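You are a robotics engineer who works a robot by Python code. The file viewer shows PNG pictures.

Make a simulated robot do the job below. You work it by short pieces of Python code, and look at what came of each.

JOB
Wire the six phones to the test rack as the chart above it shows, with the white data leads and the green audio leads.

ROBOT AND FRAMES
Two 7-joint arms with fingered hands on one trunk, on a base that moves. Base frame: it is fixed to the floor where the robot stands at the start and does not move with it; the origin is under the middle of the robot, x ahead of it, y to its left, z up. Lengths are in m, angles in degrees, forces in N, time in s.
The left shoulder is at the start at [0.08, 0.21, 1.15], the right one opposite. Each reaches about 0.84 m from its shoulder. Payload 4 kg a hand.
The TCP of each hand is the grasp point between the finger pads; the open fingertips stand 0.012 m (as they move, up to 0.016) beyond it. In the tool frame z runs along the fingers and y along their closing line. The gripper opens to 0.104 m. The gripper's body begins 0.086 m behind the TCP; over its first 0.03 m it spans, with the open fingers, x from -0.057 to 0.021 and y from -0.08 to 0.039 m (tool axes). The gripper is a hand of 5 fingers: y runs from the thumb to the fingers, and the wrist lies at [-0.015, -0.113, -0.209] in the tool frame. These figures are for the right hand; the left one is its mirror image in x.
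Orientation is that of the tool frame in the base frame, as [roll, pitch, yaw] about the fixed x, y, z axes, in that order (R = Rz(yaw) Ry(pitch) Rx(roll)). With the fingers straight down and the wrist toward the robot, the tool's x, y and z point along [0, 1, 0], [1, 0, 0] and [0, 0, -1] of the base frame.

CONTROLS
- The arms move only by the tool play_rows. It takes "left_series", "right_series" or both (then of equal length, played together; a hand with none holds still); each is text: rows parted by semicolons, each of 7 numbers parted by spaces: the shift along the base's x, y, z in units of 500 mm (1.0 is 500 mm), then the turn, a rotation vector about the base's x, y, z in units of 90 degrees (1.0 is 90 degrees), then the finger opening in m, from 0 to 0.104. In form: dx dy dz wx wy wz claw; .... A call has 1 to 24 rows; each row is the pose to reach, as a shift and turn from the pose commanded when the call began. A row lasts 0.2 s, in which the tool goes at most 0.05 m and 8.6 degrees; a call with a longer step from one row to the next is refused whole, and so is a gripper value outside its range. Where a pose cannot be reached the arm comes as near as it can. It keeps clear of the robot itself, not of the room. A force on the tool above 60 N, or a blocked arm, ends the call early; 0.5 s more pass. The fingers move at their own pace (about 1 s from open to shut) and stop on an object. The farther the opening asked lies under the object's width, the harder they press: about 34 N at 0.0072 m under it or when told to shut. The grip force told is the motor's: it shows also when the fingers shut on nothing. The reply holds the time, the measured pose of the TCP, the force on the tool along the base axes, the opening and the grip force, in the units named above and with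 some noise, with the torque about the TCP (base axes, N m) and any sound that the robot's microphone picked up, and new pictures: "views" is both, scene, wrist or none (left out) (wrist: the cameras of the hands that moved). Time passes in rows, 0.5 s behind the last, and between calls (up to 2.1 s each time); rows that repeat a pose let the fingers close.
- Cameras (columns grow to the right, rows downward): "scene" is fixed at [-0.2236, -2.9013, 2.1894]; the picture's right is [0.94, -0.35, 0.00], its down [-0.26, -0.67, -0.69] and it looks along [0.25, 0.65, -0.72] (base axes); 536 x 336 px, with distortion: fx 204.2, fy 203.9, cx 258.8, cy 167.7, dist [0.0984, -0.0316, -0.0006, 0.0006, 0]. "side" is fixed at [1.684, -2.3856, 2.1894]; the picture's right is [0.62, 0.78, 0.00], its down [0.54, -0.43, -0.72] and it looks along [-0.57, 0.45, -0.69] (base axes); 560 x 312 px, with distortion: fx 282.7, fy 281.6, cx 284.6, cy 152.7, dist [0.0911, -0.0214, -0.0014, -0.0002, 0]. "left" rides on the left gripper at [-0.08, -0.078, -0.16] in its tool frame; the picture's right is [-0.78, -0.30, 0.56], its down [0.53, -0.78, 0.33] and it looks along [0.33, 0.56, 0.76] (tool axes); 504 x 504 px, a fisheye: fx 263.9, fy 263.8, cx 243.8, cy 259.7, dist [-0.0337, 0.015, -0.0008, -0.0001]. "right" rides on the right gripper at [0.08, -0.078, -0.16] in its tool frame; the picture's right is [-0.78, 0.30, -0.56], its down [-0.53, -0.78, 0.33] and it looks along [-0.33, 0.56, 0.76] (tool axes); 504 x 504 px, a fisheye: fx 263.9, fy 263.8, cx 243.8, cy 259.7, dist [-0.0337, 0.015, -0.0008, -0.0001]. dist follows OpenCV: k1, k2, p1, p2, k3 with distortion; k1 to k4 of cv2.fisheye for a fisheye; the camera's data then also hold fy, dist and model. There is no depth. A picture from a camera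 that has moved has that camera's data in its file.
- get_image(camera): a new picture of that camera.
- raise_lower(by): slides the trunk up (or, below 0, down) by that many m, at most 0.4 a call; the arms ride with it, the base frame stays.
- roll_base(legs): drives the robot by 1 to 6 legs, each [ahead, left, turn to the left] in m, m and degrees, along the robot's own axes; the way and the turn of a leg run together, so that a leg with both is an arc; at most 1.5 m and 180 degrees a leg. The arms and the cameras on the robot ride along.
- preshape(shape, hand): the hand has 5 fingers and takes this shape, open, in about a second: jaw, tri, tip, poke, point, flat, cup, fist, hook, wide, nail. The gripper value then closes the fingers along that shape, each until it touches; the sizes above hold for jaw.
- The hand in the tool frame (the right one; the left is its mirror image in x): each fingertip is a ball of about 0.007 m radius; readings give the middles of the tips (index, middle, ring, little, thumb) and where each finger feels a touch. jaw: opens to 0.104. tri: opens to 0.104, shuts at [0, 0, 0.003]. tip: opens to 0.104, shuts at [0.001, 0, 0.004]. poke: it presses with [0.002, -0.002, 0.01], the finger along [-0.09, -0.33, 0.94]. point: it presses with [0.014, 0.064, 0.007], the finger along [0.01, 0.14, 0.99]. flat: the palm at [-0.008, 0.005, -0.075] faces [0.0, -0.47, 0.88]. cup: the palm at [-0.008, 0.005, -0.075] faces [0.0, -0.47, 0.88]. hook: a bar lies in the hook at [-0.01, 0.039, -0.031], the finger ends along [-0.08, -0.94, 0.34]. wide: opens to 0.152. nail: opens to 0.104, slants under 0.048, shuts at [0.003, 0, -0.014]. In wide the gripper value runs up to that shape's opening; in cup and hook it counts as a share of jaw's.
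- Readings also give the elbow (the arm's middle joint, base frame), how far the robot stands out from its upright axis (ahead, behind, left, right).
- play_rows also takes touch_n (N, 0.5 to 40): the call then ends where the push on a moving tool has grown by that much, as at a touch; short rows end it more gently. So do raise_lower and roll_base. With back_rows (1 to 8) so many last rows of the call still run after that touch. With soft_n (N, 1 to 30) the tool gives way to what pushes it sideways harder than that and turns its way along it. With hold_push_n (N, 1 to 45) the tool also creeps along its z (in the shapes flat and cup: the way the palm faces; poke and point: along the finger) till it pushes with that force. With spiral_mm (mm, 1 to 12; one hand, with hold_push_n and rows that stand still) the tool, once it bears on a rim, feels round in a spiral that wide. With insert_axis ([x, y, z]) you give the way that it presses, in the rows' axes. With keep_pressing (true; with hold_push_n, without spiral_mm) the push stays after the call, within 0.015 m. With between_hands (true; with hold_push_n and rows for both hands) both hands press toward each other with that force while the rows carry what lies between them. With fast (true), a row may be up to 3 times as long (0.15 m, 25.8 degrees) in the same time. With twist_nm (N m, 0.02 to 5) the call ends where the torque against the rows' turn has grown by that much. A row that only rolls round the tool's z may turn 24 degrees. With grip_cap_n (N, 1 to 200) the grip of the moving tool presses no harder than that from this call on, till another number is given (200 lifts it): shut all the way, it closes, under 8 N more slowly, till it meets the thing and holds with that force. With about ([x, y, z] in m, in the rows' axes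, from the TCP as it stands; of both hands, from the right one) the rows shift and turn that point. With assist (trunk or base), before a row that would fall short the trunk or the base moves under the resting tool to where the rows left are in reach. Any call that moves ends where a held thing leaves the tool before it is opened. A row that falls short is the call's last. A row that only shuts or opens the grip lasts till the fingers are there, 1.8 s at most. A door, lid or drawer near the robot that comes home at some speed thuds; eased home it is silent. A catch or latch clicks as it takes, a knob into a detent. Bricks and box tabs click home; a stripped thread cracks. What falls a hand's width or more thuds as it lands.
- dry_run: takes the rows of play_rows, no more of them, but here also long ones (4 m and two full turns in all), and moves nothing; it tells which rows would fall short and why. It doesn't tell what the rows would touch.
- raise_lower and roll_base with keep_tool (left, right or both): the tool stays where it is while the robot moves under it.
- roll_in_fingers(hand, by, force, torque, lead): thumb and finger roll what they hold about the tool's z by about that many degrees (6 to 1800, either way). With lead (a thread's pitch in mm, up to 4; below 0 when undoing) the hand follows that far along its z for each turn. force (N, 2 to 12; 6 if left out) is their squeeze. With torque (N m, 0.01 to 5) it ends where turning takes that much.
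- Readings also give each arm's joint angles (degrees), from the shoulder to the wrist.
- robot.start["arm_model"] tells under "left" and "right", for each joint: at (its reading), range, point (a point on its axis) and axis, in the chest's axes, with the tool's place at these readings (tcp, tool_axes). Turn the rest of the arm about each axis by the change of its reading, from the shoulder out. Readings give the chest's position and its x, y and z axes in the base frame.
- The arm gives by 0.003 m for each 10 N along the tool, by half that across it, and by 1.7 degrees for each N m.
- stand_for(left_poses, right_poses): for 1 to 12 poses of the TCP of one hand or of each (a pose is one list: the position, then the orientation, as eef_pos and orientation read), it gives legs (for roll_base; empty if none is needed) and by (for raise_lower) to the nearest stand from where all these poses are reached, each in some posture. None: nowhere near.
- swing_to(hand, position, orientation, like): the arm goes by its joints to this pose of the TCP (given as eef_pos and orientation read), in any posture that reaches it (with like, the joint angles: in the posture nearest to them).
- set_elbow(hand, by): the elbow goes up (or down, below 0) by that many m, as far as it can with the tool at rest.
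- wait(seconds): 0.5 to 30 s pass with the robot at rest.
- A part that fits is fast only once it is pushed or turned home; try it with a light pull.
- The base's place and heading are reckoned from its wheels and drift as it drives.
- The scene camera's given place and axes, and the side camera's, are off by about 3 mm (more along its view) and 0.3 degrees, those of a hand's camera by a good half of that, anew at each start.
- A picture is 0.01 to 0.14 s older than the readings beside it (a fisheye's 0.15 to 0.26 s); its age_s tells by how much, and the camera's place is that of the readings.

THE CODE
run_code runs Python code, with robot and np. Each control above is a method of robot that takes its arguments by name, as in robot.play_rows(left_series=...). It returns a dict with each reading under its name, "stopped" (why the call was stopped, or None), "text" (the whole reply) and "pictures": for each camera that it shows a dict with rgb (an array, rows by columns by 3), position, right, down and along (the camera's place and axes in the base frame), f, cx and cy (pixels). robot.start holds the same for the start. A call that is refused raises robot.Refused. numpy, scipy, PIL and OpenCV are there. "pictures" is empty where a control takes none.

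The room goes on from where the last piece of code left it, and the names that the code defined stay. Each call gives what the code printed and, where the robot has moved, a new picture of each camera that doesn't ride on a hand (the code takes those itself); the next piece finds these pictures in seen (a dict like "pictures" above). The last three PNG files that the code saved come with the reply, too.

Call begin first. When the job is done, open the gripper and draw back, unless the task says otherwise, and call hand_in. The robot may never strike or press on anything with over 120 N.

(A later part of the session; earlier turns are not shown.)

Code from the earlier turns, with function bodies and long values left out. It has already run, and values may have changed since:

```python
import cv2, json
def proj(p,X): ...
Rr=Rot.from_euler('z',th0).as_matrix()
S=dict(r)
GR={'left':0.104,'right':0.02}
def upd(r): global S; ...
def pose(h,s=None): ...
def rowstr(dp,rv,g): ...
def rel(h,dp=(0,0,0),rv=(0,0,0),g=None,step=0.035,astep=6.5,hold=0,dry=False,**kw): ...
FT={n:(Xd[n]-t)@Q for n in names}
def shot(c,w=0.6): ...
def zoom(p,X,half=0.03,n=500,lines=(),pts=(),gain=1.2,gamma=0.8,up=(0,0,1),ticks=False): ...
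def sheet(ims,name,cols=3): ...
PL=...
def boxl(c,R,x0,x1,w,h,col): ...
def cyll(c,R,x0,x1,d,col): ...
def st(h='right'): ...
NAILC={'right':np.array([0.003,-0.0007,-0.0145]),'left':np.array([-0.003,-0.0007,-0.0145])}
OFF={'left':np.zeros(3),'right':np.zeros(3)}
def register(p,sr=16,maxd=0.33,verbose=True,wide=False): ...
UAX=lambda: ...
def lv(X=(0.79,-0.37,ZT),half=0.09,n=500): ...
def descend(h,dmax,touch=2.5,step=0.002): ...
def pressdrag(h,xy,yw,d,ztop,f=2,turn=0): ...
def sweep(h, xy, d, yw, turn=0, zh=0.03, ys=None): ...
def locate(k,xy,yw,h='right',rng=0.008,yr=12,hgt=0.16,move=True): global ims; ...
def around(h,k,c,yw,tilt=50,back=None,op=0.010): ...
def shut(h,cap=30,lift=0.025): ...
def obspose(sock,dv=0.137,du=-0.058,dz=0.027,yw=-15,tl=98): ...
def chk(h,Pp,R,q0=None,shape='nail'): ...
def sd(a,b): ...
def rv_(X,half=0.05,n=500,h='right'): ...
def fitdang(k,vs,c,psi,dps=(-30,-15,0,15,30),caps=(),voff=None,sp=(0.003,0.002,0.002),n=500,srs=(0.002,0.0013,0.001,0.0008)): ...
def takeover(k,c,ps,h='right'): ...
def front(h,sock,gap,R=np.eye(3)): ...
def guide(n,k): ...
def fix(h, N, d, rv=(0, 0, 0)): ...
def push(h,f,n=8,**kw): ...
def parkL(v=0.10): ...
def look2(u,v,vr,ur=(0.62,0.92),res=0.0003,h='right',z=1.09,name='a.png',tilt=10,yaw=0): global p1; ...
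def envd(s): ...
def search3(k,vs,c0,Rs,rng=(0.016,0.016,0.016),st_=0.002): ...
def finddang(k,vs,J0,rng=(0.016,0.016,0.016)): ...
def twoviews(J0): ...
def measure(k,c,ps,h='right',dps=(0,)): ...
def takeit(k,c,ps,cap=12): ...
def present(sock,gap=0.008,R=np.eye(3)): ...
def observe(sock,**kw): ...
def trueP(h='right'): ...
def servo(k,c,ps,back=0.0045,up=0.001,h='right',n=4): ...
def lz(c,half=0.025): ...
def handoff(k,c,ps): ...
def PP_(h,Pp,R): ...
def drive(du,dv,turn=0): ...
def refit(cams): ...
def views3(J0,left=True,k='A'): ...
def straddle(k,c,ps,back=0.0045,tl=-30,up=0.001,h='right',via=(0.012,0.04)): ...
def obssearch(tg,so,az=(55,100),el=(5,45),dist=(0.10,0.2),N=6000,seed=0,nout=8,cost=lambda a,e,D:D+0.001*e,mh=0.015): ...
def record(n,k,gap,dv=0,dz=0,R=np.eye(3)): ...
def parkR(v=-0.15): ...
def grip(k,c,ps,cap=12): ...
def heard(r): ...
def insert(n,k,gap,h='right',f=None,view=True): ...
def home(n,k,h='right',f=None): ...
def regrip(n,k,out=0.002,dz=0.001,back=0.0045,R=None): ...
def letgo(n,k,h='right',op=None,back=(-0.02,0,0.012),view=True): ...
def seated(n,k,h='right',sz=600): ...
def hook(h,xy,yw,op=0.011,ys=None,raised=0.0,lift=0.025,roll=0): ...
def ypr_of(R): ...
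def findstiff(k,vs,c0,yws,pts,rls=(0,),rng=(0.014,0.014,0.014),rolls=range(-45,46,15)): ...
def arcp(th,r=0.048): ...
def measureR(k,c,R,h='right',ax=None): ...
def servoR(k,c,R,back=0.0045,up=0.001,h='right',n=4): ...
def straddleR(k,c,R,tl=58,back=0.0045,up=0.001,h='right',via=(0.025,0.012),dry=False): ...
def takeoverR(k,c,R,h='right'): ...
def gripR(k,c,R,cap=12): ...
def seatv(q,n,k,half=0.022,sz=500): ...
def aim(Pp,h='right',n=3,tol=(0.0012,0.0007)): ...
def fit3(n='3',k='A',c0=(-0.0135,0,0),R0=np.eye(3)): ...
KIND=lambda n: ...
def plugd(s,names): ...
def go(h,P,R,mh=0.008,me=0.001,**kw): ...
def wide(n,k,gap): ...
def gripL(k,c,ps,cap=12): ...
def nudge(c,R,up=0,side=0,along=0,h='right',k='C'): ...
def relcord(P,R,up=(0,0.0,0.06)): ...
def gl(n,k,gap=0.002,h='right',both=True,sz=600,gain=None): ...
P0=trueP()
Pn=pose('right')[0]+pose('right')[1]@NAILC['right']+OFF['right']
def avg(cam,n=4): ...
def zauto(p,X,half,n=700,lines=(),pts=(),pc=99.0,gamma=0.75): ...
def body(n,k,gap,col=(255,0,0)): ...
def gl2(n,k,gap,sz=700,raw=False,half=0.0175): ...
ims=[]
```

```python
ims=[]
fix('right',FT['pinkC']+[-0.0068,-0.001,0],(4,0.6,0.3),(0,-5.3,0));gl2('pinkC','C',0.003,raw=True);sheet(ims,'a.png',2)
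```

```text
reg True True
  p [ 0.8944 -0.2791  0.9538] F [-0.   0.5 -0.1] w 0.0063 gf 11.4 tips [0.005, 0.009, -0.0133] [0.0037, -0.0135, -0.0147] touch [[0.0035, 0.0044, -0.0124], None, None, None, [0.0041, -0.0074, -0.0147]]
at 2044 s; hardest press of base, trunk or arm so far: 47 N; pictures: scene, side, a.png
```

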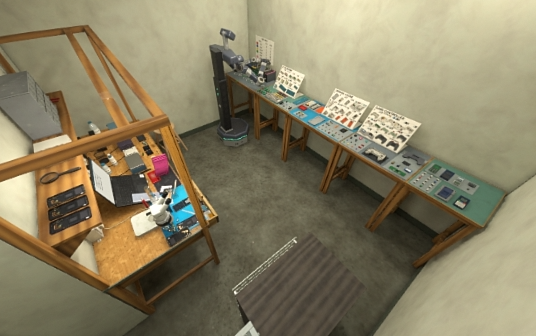

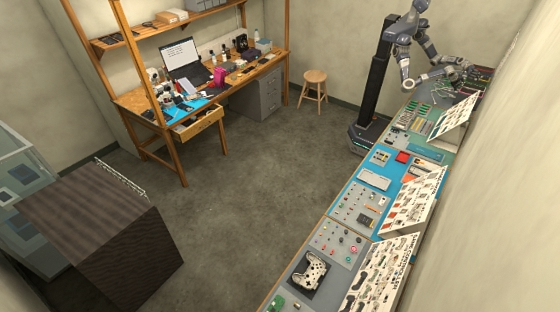

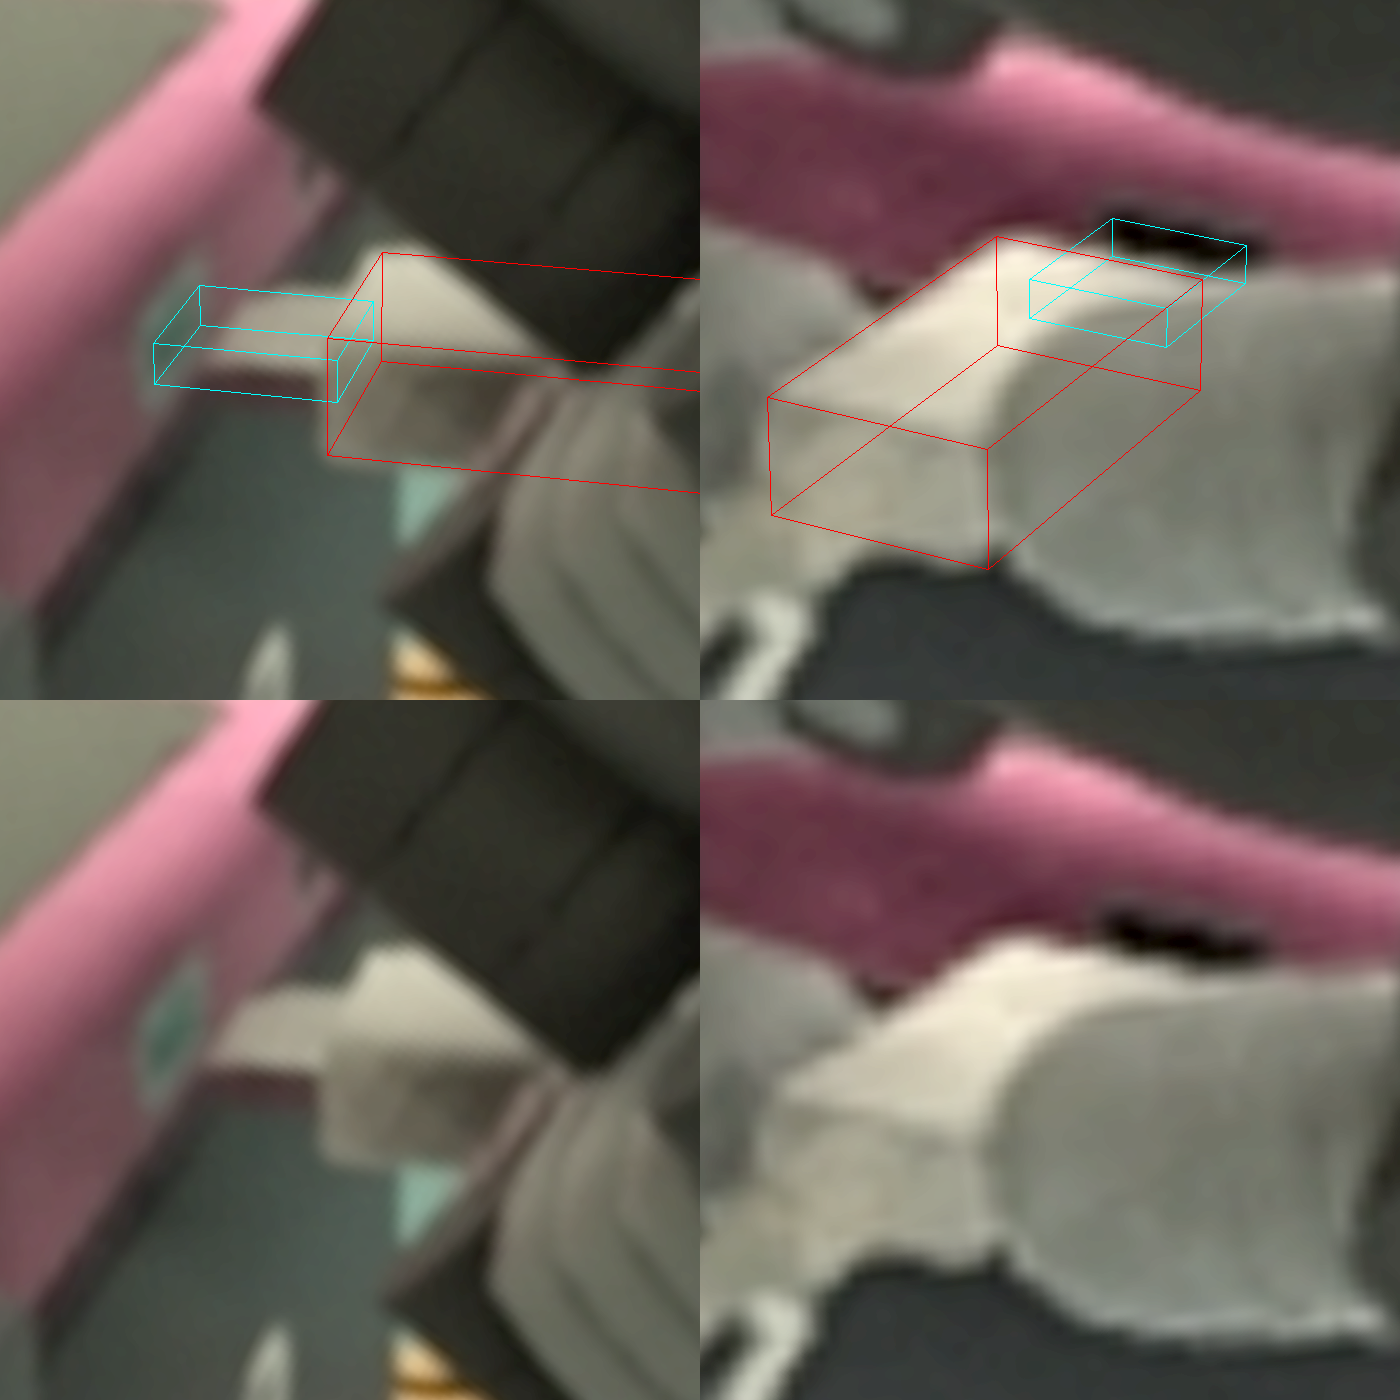

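```python
ims=[]
rel('right',[0.0017,0,0],step=0.0006,hold=2);gl2('pinkC','C',0.001,half=0.013);sheet(ims,'a.png',2)
```

```text
reg True True
  p [ 0.8951 -0.2791  0.9533] F [-0.2 -0.   0. ] w 0.0063 gf 11.0 tips [0.005, 0.009, -0.0133] [0.0037, -0.0135, -0.0147] touch [[0.0051, 0.0051, -0.0126], None, None, None, [0.0038, -0.0069, -0.0154]]
at 2046 s; hardest press of base, trunk or arm so far: 47 N; pictures: scene, side, a.png
```

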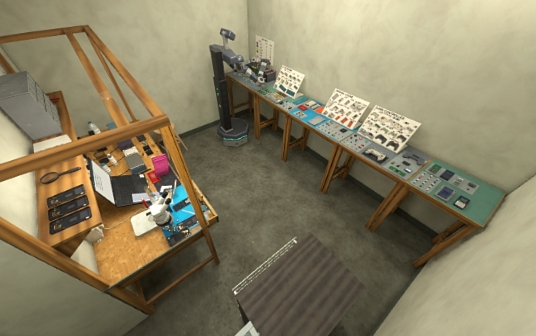

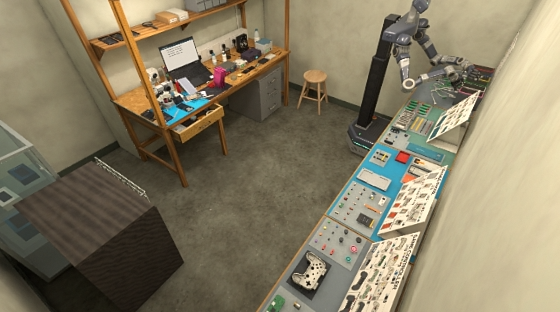

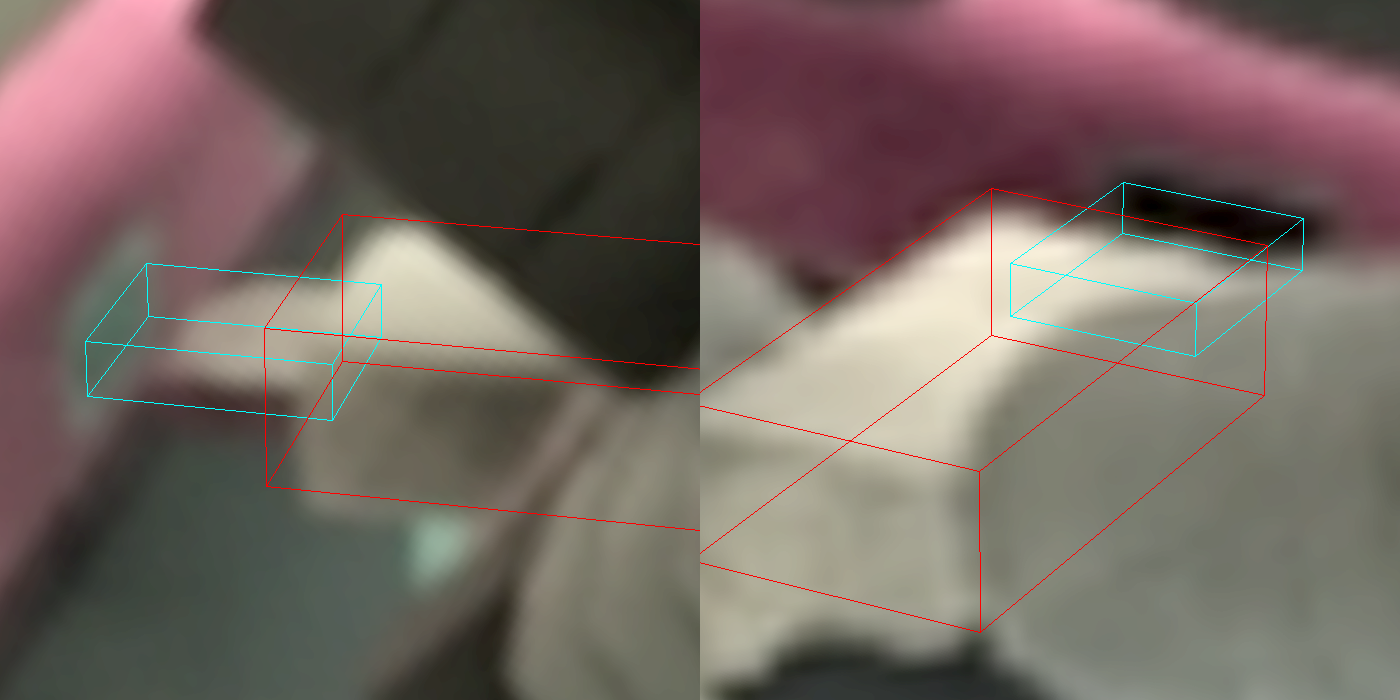

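```python
class Trk:
    def __init__(s,n,k,e,q=None,p=None):
        s.n,s.k=n,k;q=q or gl.q;p=p or gl.p;s.N0=FT[n]+np.array(e)*1e-3;P,R=p['tool'];s.nt=(s.N0-P)@R
        d=PL[k];s.X=s.N0+[-d['l']-0.005,0,0];s.q=q;o=np.array(q['position']);s.d=(s.X-o)/np.linalg.norm(s.X-o)
        s.e1=np.cross(s.d,[0,0,1.]);s.e1/=np.linalg.norm(s.e1);s.e2=np.cross(s.d,s.e1);s.T=s.im(q,np.zeros(2));s.sh=np.zeros(2)
    def im(s,q,sh,res=0.0002):
        g=np.arange(-32,33)*res;g2=np.arange(-34,35)*res
        P=s.X+(g[None,:,None]+sh[0])*s.e1+(g2[:,None,None]+sh[1])*s.e2
        uv=proj(s.q,P).astype(np.float32);a=cv2.remap(q['rgb'].astype(np.float32).mean(2),uv[...,0],uv[...,1],cv2.INTER_CUBIC);return cv2.GaussianBlur(a,(0,0),1.5)
    def ncc(s,q,sh):
        a=s.im(q,sh);a=a-a.mean();t=s.T-s.T.mean();return (a*t).sum()/np.sqrt((a*a).sum()*(t*t).sum())
    def meas(s):
        from scipy.optimize import minimize
        p=register(shot('right',0.5),verbose=False);q=dict(rgb=robot.get_image(camera='left')['pictures']['left']['rgb']);P,R=p['tool'];Nr=P+R@s.nt
        x0=np.array([(Nr-s.N0)@s.e1,(Nr-s.N0)@s.e2])*1e3
        r=minimize(lambda x:-s.ncc(q,x*1e-3),x0,method='Nelder-Mead',options=dict(xatol=0.01,fatol=1e-5,initial_simplex=[x0,x0+[0.6,0],x0+[0,0.6]]));s.sh=r.x*1e-3
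        dr=Nr-np.array(p['position']);dr/=np.linalg.norm(dr);M=np.eye(3)-0.85*np.outer(dr,dr);wl=1.0 if -r.fun>0.85 else 0.1
        A=np.vstack([M,wl*s.e1,wl*s.e2]);b=np.r_[M@(Nr-s.N0),wl*s.sh];N=s.N0+np.linalg.lstsq(A,b,rcond=None)[0];s.res=np.abs(A@(N-s.N0)-b).max()*1e3;s.c=-r.fun;s.ok=p['ok'];s.Nr=Nr
        return (N-FT[s.n])*1e3
    def F(s): return Rr.T@np.array(S.get('right_mean force',S['right_contact_force']))
    def run(s,goal,tgt=(0,0),n=14,tol=0.3,fmax=1.6,stp=0.9):
        for i in range(n):
            e=s.meas();F=s.F();lat=np.array(tgt)-e[1:];print('   e',e.round(2),'R-only',((s.Nr-FT[s.n])*1e3).round(1),'ncc %.2f res %.2f'%(s.c,s.res),'F',F.round(1),'' if s.ok else 'NOREG')
            if -F[0]>fmax: return e,'force'
            if e[0]>goal-0.25 and (np.abs(lat).max()<tol or e[0]>1.0): return e,'there'
            du=np.clip(goal-e[0],-1,stp if e[0]>-2.5 else 2.0)
            if e[0]>-1.3 and e[0]<0.8 and np.abs(lat).max()>tol+0.1: du=0 if e[0]<-0.2 else -0.5
            rel('right',np.r_[du,np.clip(lat*0.65,-1,1)]*1e-3,step=0.0006,hold=3)
        return e,'count'
tk=Trk('pinkC','C',(-2.3,0.0,-0.55))
for i in range(3): print(tk.meas().round(2),round(tk.c,3),round(tk.res,2))
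print(tk.run(-0.6,(-0.2,0.15)))
ims=[];gl2('pinkC','C',0.0006,half=0.013);sheet(ims,'a.png',2)
```

```text
[-2.3   0.05 -0.54] 0.999 0.04
[-2.33  0.09 -0.52] 1.0 0.01
[-2.32  0.09 -0.53] 1.0 0.01
   e [-2.3   0.01 -0.56] R-only [-2.3  0.  -0.6] ncc 1.00 res 0.01 F [-0.5 -0.2 -0.3] 
   e [-1.01  1.19  1.15] R-only [-2.4  0.3  2.1] ncc 0.98 res 0.37 F [-0.  -0.3  0.4] 
   e [-0.53 -0.72 -0.01] R-only [-2.  -1.7  1.1] ncc 0.98 res 0.48 F [ 0.2 -0.2 -0.2] 
   e [-0.5  -0.72 -0.15] R-only [-2.1 -1.4  0.4] ncc 0.98 res 0.30 F [-0.2  0.3 -0.3] 
   e [-0.35 -0.65  0.13] R-only [-1.8 -1.3  0.7] ncc 0.98 res 0.26 F [-0.6  0.1 -0.3] 
   e [-0.37 -0.6   0.12] R-only [-1.9 -1.3  0.7] ncc 0.97 res 0.29 F [-0.7  0.3 -0.5] 
   e [-0.01 -0.74  0.1 ] R-only [-2.3 -2.1  1.6] ncc 0.98 res 0.53 F [-0.6 -0.4  0.1] 
   e [-0.96  0.89 -1.16] R-only [-2.9  0.3 -0.9] ncc 0.97 res 0.59 F [-0.3  0.7 -0. ] 
   e [-1.22 -0.05  1.06] R-only [-0.6  0.2  0.9] ncc 0.99 res 0.18 F [-0.3 -0.2 -0.1] 
   e [-1.24 -0.03  1.06] R-only [-0.6  0.2  1. ] ncc 0.99 res 0.18 F [0.3 0.2 0. ] 
   e [-1.89 -0.39 -1.08] R-only [-3.9 -1.1 -0.6] ncc 0.99 res 0.49 F [ 0.   0.1 -0.2] 
   e [-0.64 -0.3   0.23] R-only [-3.1 -1.3  1. ] ncc 0.90 res 0.52 F [-0.2  0.1 -0. ] 
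(array([-0.6448, -0.3031,  0.2289]), 'there')
  reg True True
  p [ 0.8948 -0.279   0.9541] F [ 0.4  0.3 -0.1] w 0.0066 gf 11.5 tips [0.0042, 0.0083, -0.0142] [0.0051, -0.013, -0.0144] touch [[0.0028, 0.0051, -0.0129], None, None, None, [0.0036, -0.0077, -0.015]]
at 2066 s; hardest press of base, trunk or arm so far: 47 N; pictures: scene, side, a.png
```

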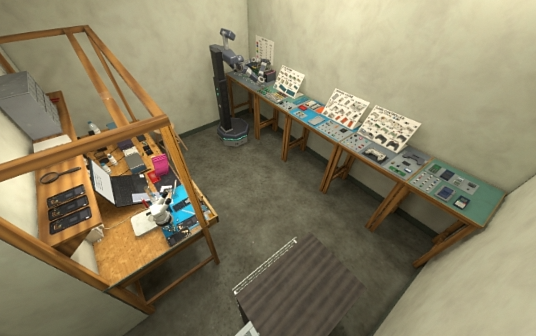

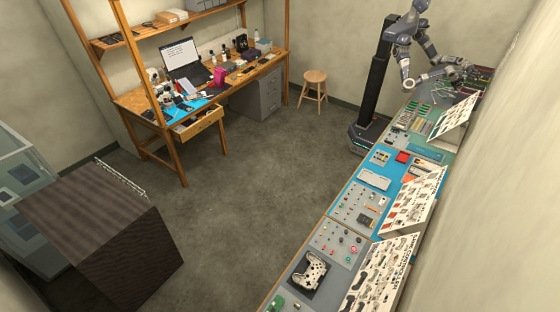

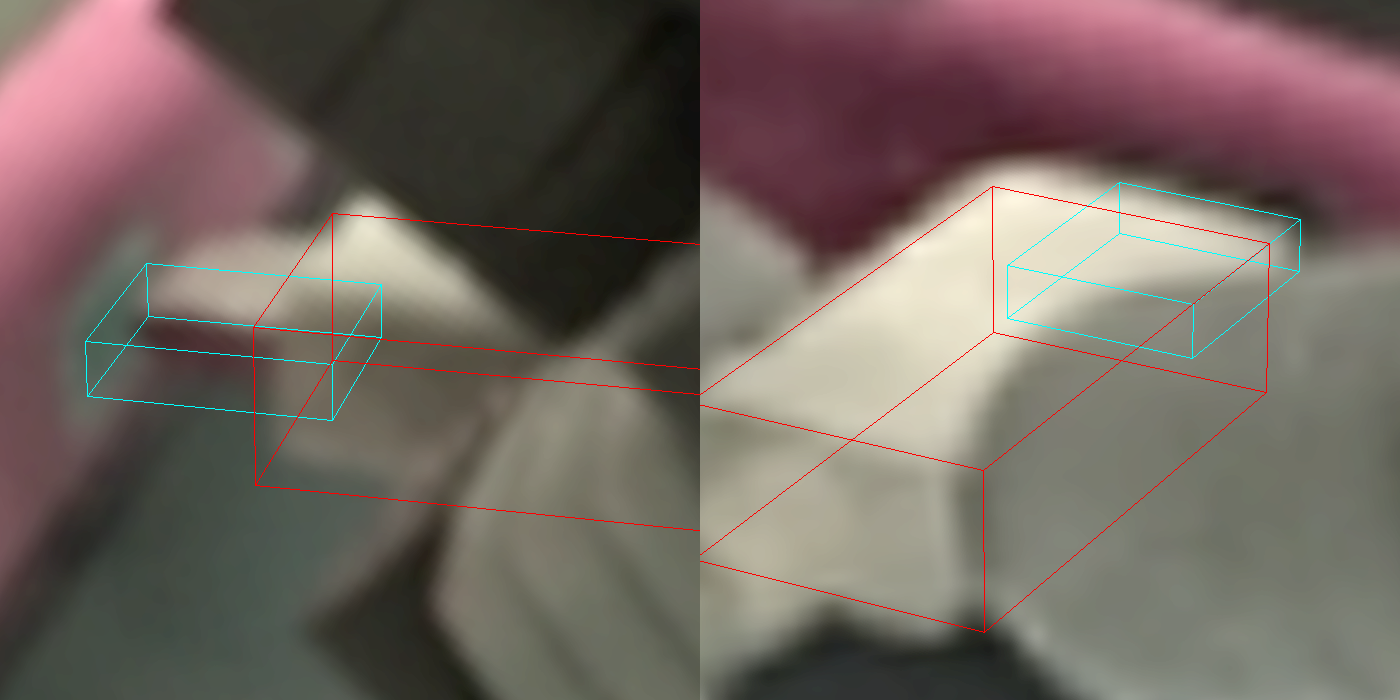

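```python
def peck(d=(0,0,0),back=6,h='right',**kw):
    d=np.array(d)*1e-3;b=np.array([-back*1e-3,0,0]);g=GR[h]
    pts=[b*0.5+d*[0,.5,.5],b+d*[min(1,0),1,1],b+d*[0,1,1]]+[d*[t,1,1]+b*(1-t) for t in (0.3,0.55,0.75,0.9,1,1,1)]
    return upd(robot.play_rows(**{h+'_series':';'.join(rowstr(p,np.zeros(3),g) for p in pts)},**kw))
peck((-2,0,-1));ims=[];gl2('pinkC','C',0.003,raw=True);sheet(ims,'a.png',2)
```

```text
reg True True
  p [ 0.8941 -0.2812  0.9529] F [-0.3  0.4 -0.1] w 0.0069 gf 11.1 tips [0.0042, 0.0083, -0.0142] [0.003, -0.0128, -0.0148] touch [[0.0044, 0.0053, -0.0128], None, None, None, [0.0032, -0.0082, -0.0144]]
at 2069 s; hardest press of base, trunk or arm so far: 47 N; pictures: scene, side, a.png
```

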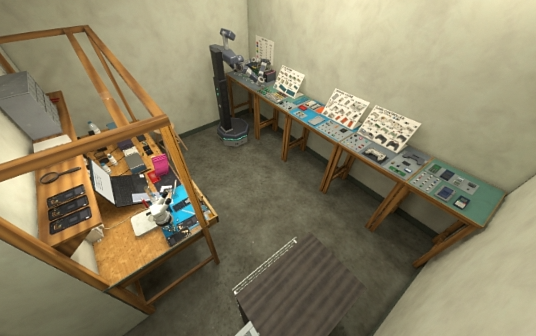

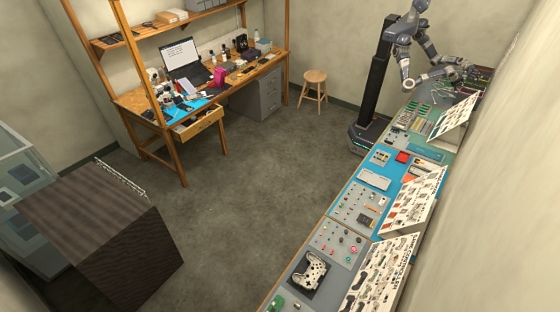

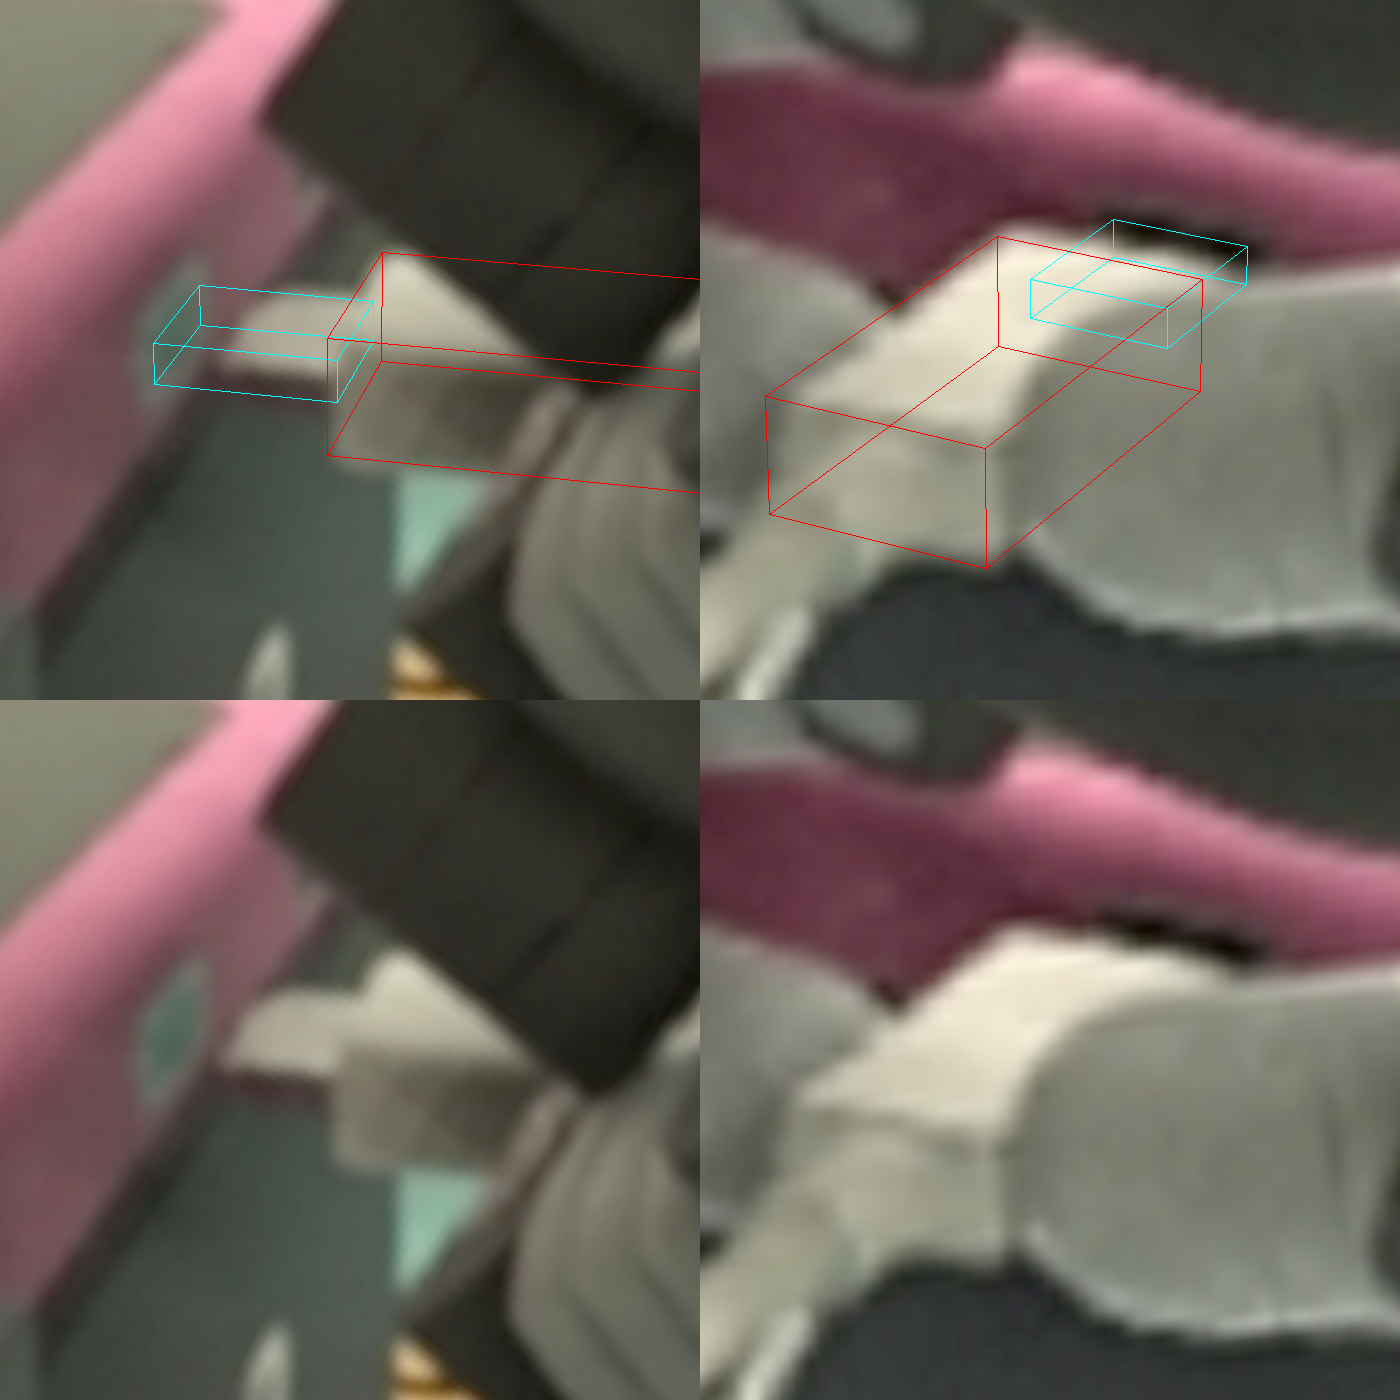

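```python
class Trk2(Trk):
    def __init__(s,n,k,e,q=None,p=None):
        d=PL[k];s.W=None;Trk.__init__(s,n,k,e,q,p);s.X=s.N0+[-d['l']-0.001,0,0];o=np.array(s.q['position']);s.d=(s.X-o)/np.linalg.norm(s.X-o)
        s.e1=np.cross(s.d,[0,0,1.]);s.e1/=np.linalg.norm(s.e1);s.e2=np.cross(s.d,s.e1);s.T=s.im(s.q,np.zeros(2))
        def poly(x0,x1,w,h):
            V=np.array([[x,y*w/2,z*h/2] for x in(x0,x1) for y in(-1,1) for z in(-1,1)])+s.N0-s.X;uv=np.c_[V@s.e1/0.0002+32,V@s.e2/0.0002+34];m=np.zeros(s.T.shape,np.uint8)
            cv2.fillConvexPoly(m,cv2.convexHull(uv.round().astype(np.int32)),1);return m
        f=0.72 if k=='J' else 1
        m=poly(-d['l']-0.0045,-d['l'],d['W']*f,d['H']*f)|poly(-d['l'],-d['l']+0.003,d['w']*f,d['h']*f);s.W=cv2.dilate(m,np.ones((9,9),np.uint8))>0
    def ncc(s,q,sh):
        a=s.im(q,sh)[s.W];a=a-a.mean();t=s.T[s.W];t=t-t.mean();return (a*t).sum()/np.sqrt((a*a).sum()*(t*t).sum())
    def show(s):
        e=s.meas();print('   e',e.round(2),'R-only',((s.Nr-FT[s.n])*1e3).round(1),'ncc %.2f res %.2f'%(s.c,s.res),'F',s.F().round(1),'enc',(pose('right')[0]*1e3).round(1),'' if s.ok else 'NOREG');return e
tk=Trk2('pinkC','C',(-3.3,-0.5,-0.2));tk.show()
for i in range(3): peck();tk.show()
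for i in range(3):
    e=tk.meas();peck((0.5*(-2-e[0]),-e[1]*0.9,-e[2]*0.9));tk.show()
```

```text
e [-2.52 -0.31  0.01] R-only [-3.4 -0.5 -0. ] ncc 1.00 res 0.36 F [-0.2  0.1  0. ] enc [ 894.1 -281.2  952.9] 
   e [-3.07  1.94  0.23] R-only [-3.   2.2 -0.3] ncc 1.00 res 0.37 F [ 0.3 -0.3 -0.1] enc [ 894.6 -278.3  952.6] 
   e [-3.79  0.77 -0.41] R-only [-4.4  0.8 -0.8] ncc 0.99 res 0.60 F [-0.2  0.2  0.1] enc [ 893.2 -279.9  952.1] 
   e [-3.61  2.43  0.19] R-only [-4.2  2.1  0.6] ncc 1.00 res 0.18 F [-0.1 -0.1  0.2] enc [ 893.4 -278.5  952.3] 
   e [-3.89 -1.46 -0.05] R-only [-2.6 -0.9 -0.5] ncc 0.99 res 0.26 F [ 0.1 -0.2 -0.5] enc [ 894.7 -281.   952.3] 
   e [-2.58  0.23  0.51] R-only [-2.5 -0.   1.1] ncc 0.99 res 0.58 F [-0.3 -0.3  0. ] enc [ 894.1 -280.3  953.8] 
   e [-1.78  0.31 -0.56] R-only [-1.5  0.1 -0.1] ncc 0.99 res 0.52 F [ 0.1  0.2 -0.1] enc [ 895.8 -280.4  952.1]
at 2087 s; hardest press of base, trunk or arm so far: 47 N; pictures: scene, side
```

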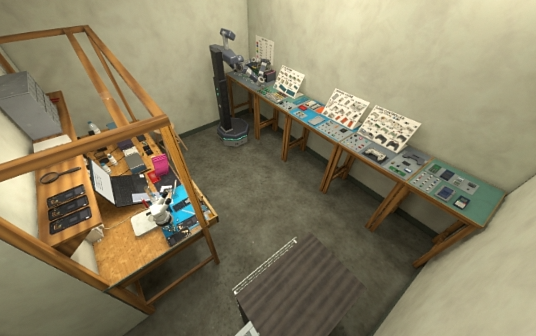

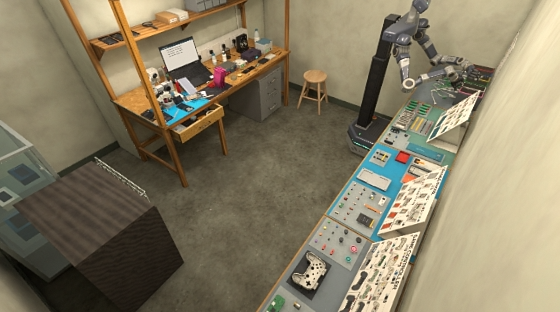

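```python
ims=[]
r=push('right',2,7);tk.show();gl2('pinkC','C',-0.002,half=0.013);sheet(ims,'a.png',2)
```

```text
push 2 moved mm [ 2.5 -1.3 -1.1] F [-0.8  0.   0.2] w 0.0064 gf 11.2
   e [ 1.09 -1.17 -2.24] R-only [ 0.9 -1.3 -2.2] ncc 0.83 res 0.14 F [-2.5  0.3 -0.1] enc [ 898.4 -281.7  951. ] 
  reg True True
  p [ 0.8985 -0.2817  0.951 ] F [-2.7  0.1  0.4] w 0.0064 gf 10.9 tips [0.0041, 0.0085, -0.0133] [0.0039, -0.0129, -0.0154] touch [[0.0049, 0.0048, -0.014], None, None, None, [0.004, -0.0077, -0.0156]]
at 2090 s; hardest press of base, trunk or arm so far: 47 N; pictures: scene, side, a.png
```

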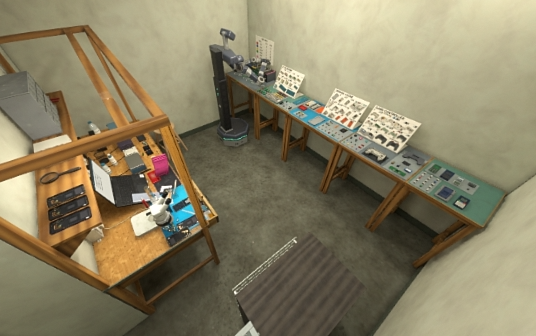

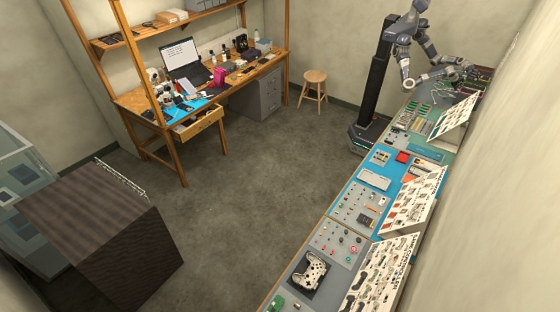

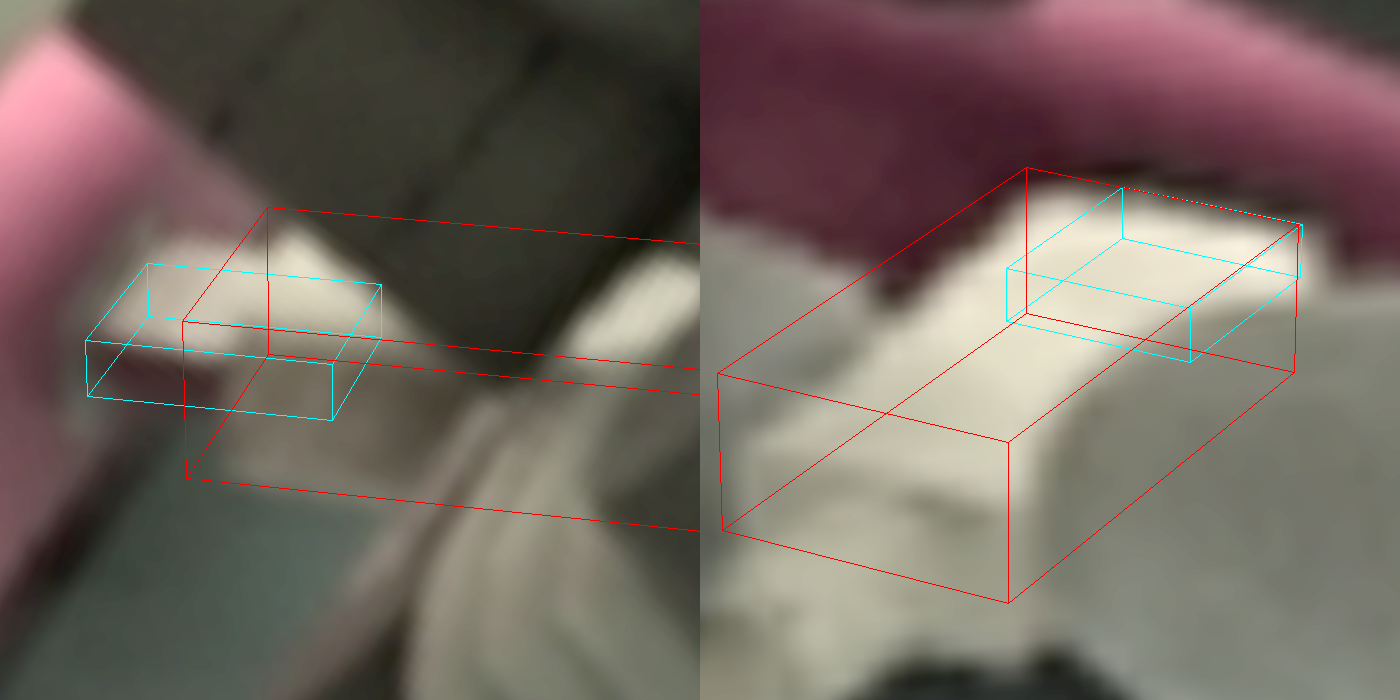

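```python
ims=[]
def slide(dv,dz,f=2,n=5,hold=3,**kw):
    r=rel('right',np.array([0,dv,dz])*1e-3,step=max(1e-5,np.hypot(dv,dz)*1e-3/n),hold=hold,hold_push_n=f,insert_axis=UAX(),**kw);return r
slide(1.4,1.8);tk.show();gl2('pinkC','C',-0.002,half=0.013);sheet(ims,'a.png',2)
```

```text
e [ 1.84 -0.66  1.09] R-only [ 2.7 -0.7  1.7] ncc 0.93 res 0.85 F [-1.5 -0.4  0.1] enc [ 899.4 -281.4  954.6] 
  reg True True
  p [ 0.8994 -0.2813  0.9546] F [-1.4 -0.4 -0.4] w 0.0064 gf 10.8 tips [0.0041, 0.0085, -0.0133] [0.0056, -0.0134, -0.0153] touch [[0.0053, 0.0056, -0.0136], None, None, None, [0.0045, -0.007, -0.015]]
at 2094 s; hardest press of base, trunk or arm so far: 47 N; pictures: scene, side, a.png
```

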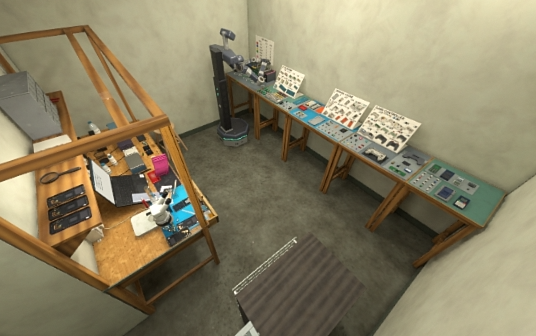

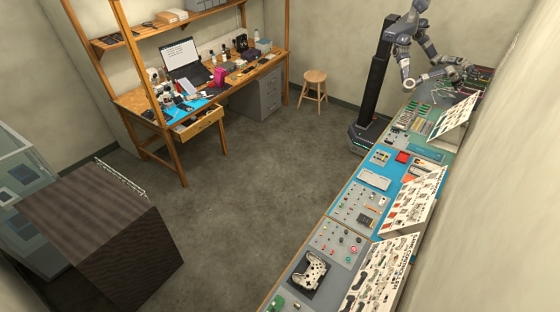

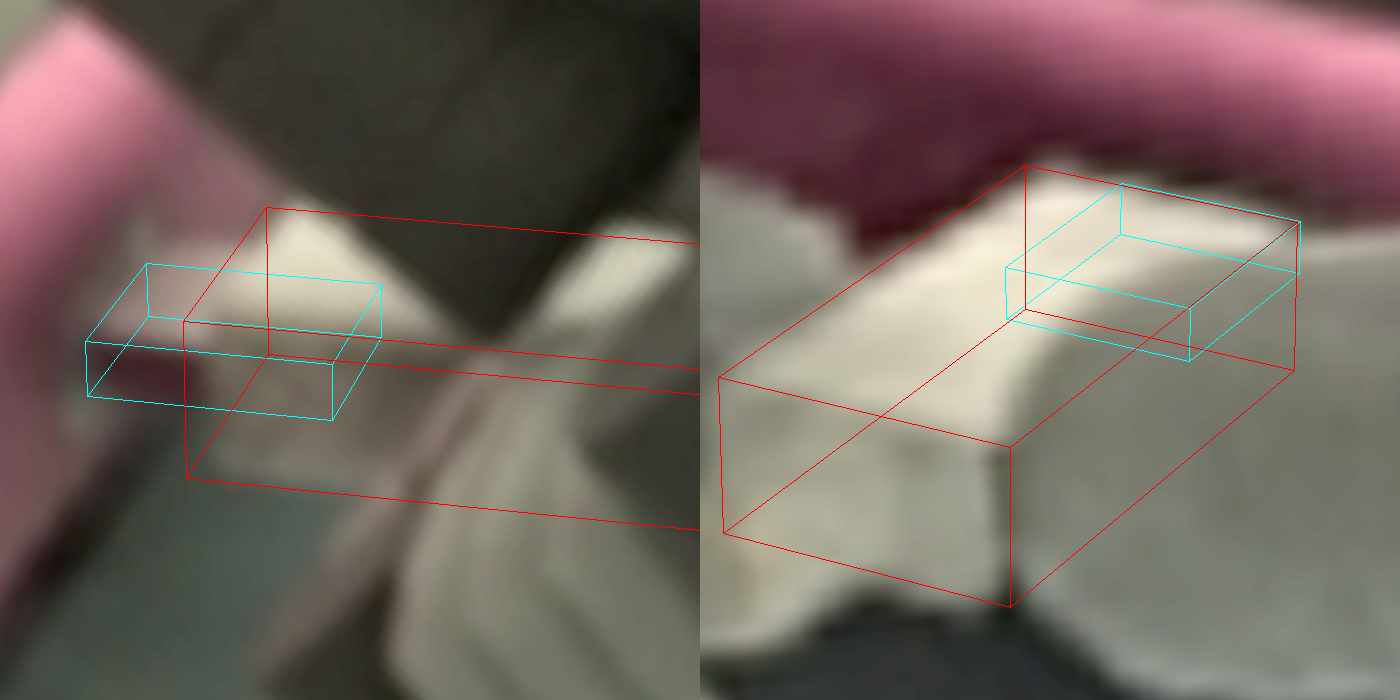

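```python
ims=[]
slide(0.3,-0.3,f=3.5,n=3,hold=4);tk.show();gl2('pinkC','C',-0.002,half=0.013);sheet(ims,'a.png',2)
```

```text
e [2.46 0.61 1.3 ] R-only [2.2 0.5 1.4] ncc 0.83 res 0.12 F [-3.5 -0.3 -0. ] enc [ 899.4 -280.2  953.4] 
  reg True True
  p [ 0.8994 -0.2802  0.9534] F [-3.6 -0.6 -0.3] w 0.0064 gf 11.3 tips [0.0041, 0.0085, -0.0133] [0.0056, -0.012, -0.0162] touch [[0.0051, 0.0041, -0.0137], None, None, None, [0.0039, -0.0061, -0.0149]]
at 2097 s; hardest press of base, trunk or arm so far: 47 N; pictures: scene, side, a.png
```

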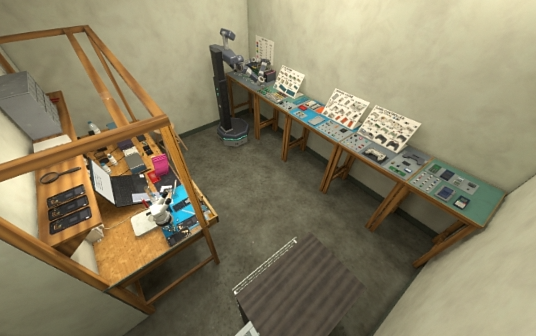

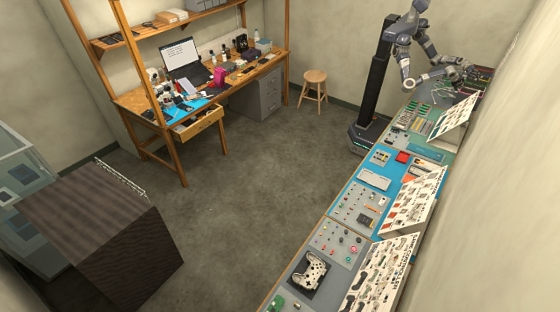

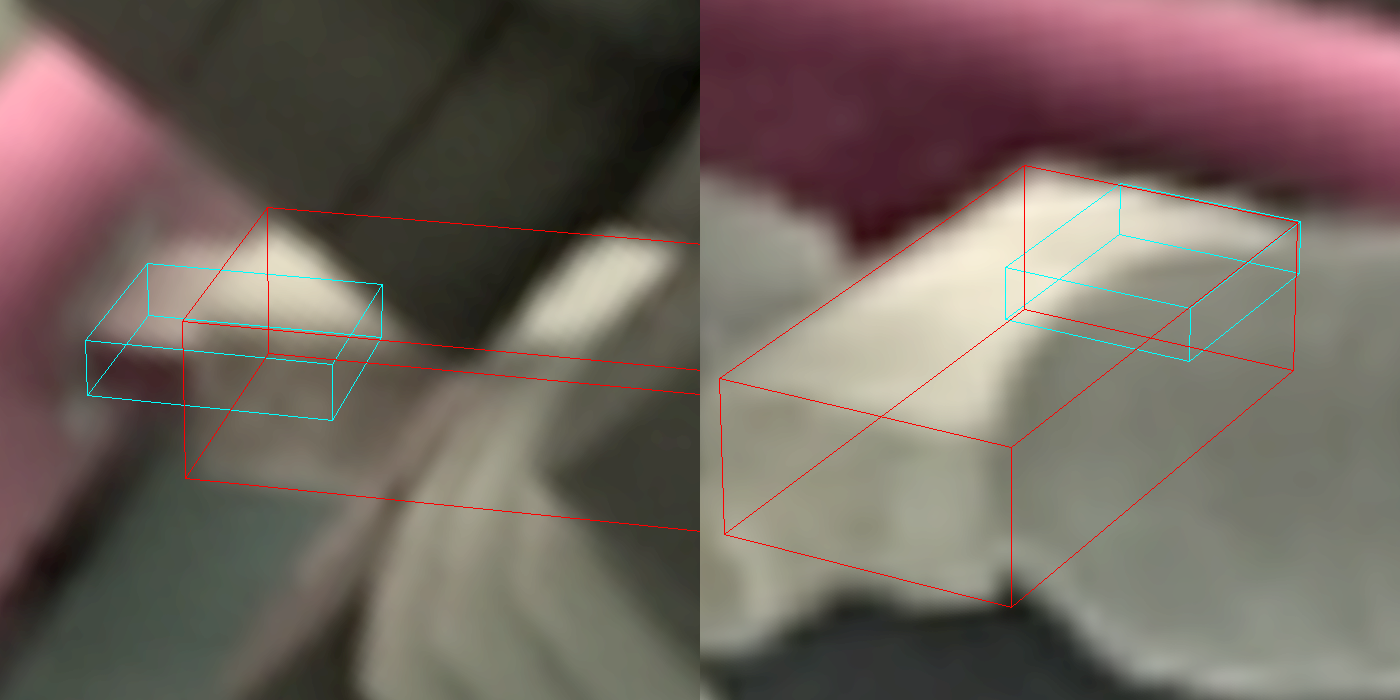

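```python
ims=[]
r=push('right',7,6,grip_cap_n=17);print(heard(r));tk.show();gl2('pinkC','C',-0.003,half=0.013);sheet(ims,'a.png',2)
```

```text
push 7 moved mm [ 1.4  1.6 -0.3] F [-5.8 -0.  -0.7] w 0.0064 gf 17.1
False
   e [4.51 2.1  0.32] R-only [4.3 2.  0.4] ncc 0.70 res 0.07 F [-6.6 -0.  -1.6] enc [ 900.8 -278.6  953.2] 
  reg True True
  p [ 0.9008 -0.2786  0.9531] F [-6.2  0.4 -0.7] w 0.0064 gf 16.9 tips [0.004, 0.0087, -0.0141] [0.0056, -0.012, -0.0162] touch [[0.0041, 0.0046, -0.0143], None, None, None, [0.0037, -0.0078, -0.0145]]
at 2100 s; hardest press of base, trunk or arm so far: 47 N; pictures: scene, side, a.png
```

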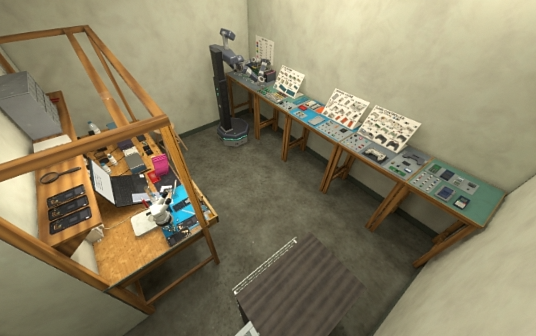

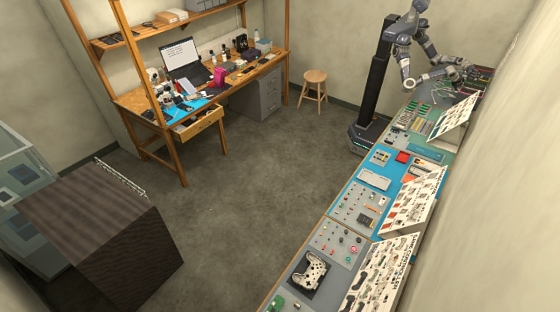

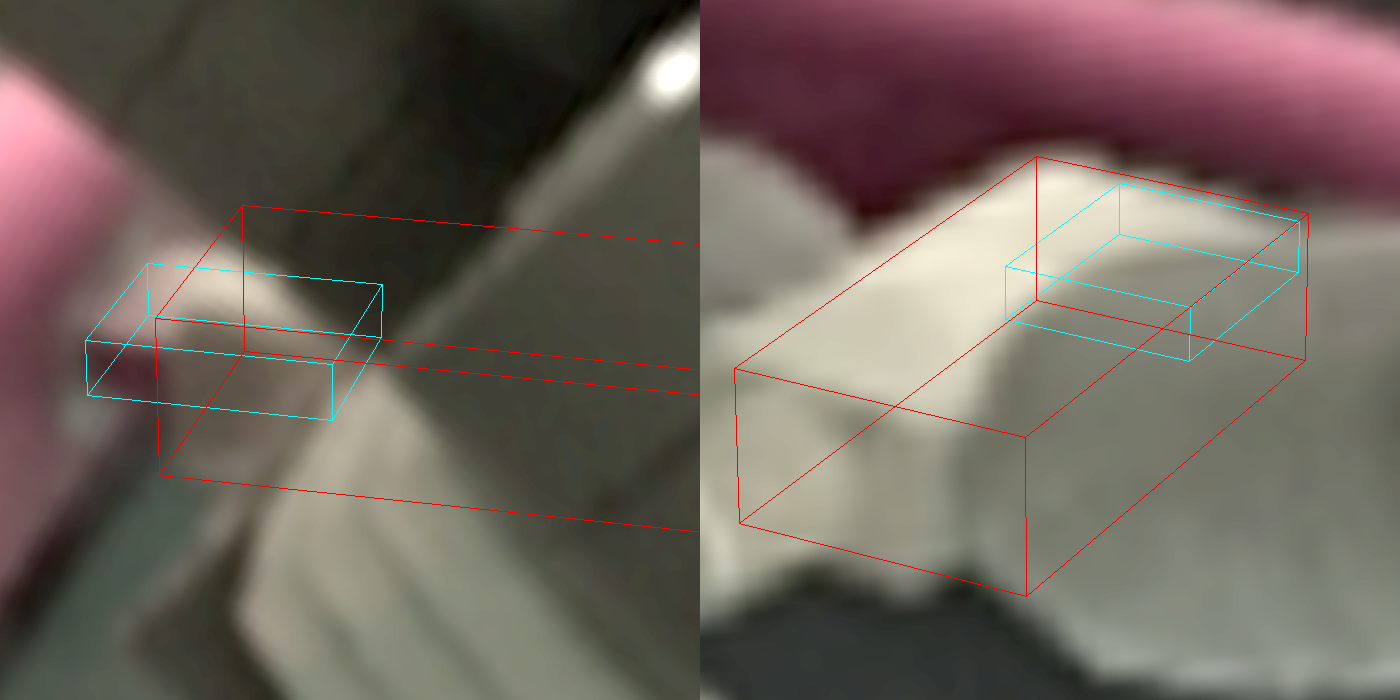

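```python
ims=[]
r=slide(-1.7,0,f=7,n=4,hold=1);print(heard(r));st()
r=push('right',11,7,grip_cap_n=23);print(heard(r));gl2('pinkC','C',-0.0063,half=0.016);sheet(ims,'a.png',2)
```

```text
False
  p [ 0.8999 -0.2779  0.9527] F [-6.   1.2 -1.2] w 0.0063 gf 16.5 tips [0.0024, 0.0098, -0.0139] [0.0037, -0.0123, -0.0146] touch [[0.0031, 0.0051, -0.0132], None, None, None, [0.0031, -0.0067, -0.0148]]
  > heard: snap
  push 11 moved mm [ 4.9 -1.   0. ] F [-8.2  0.6 -1.6] w 0.0069 gf 23.2
True
  reg True True
  p [ 0.9048 -0.279   0.9528] F [-8.1  0.5 -1.9] w 0.0069 gf 23.1 tips [0.0033, 0.009, -0.0136] [0.0025, -0.0126, -0.0159] touch [[0.0033, 0.0047, -0.0133], None, None, None, [0.0034, -0.0072, -0.0153]]
at 2104 s; hardest press of base, trunk or arm so far: 47 N; pictures: scene, side, a.png
```

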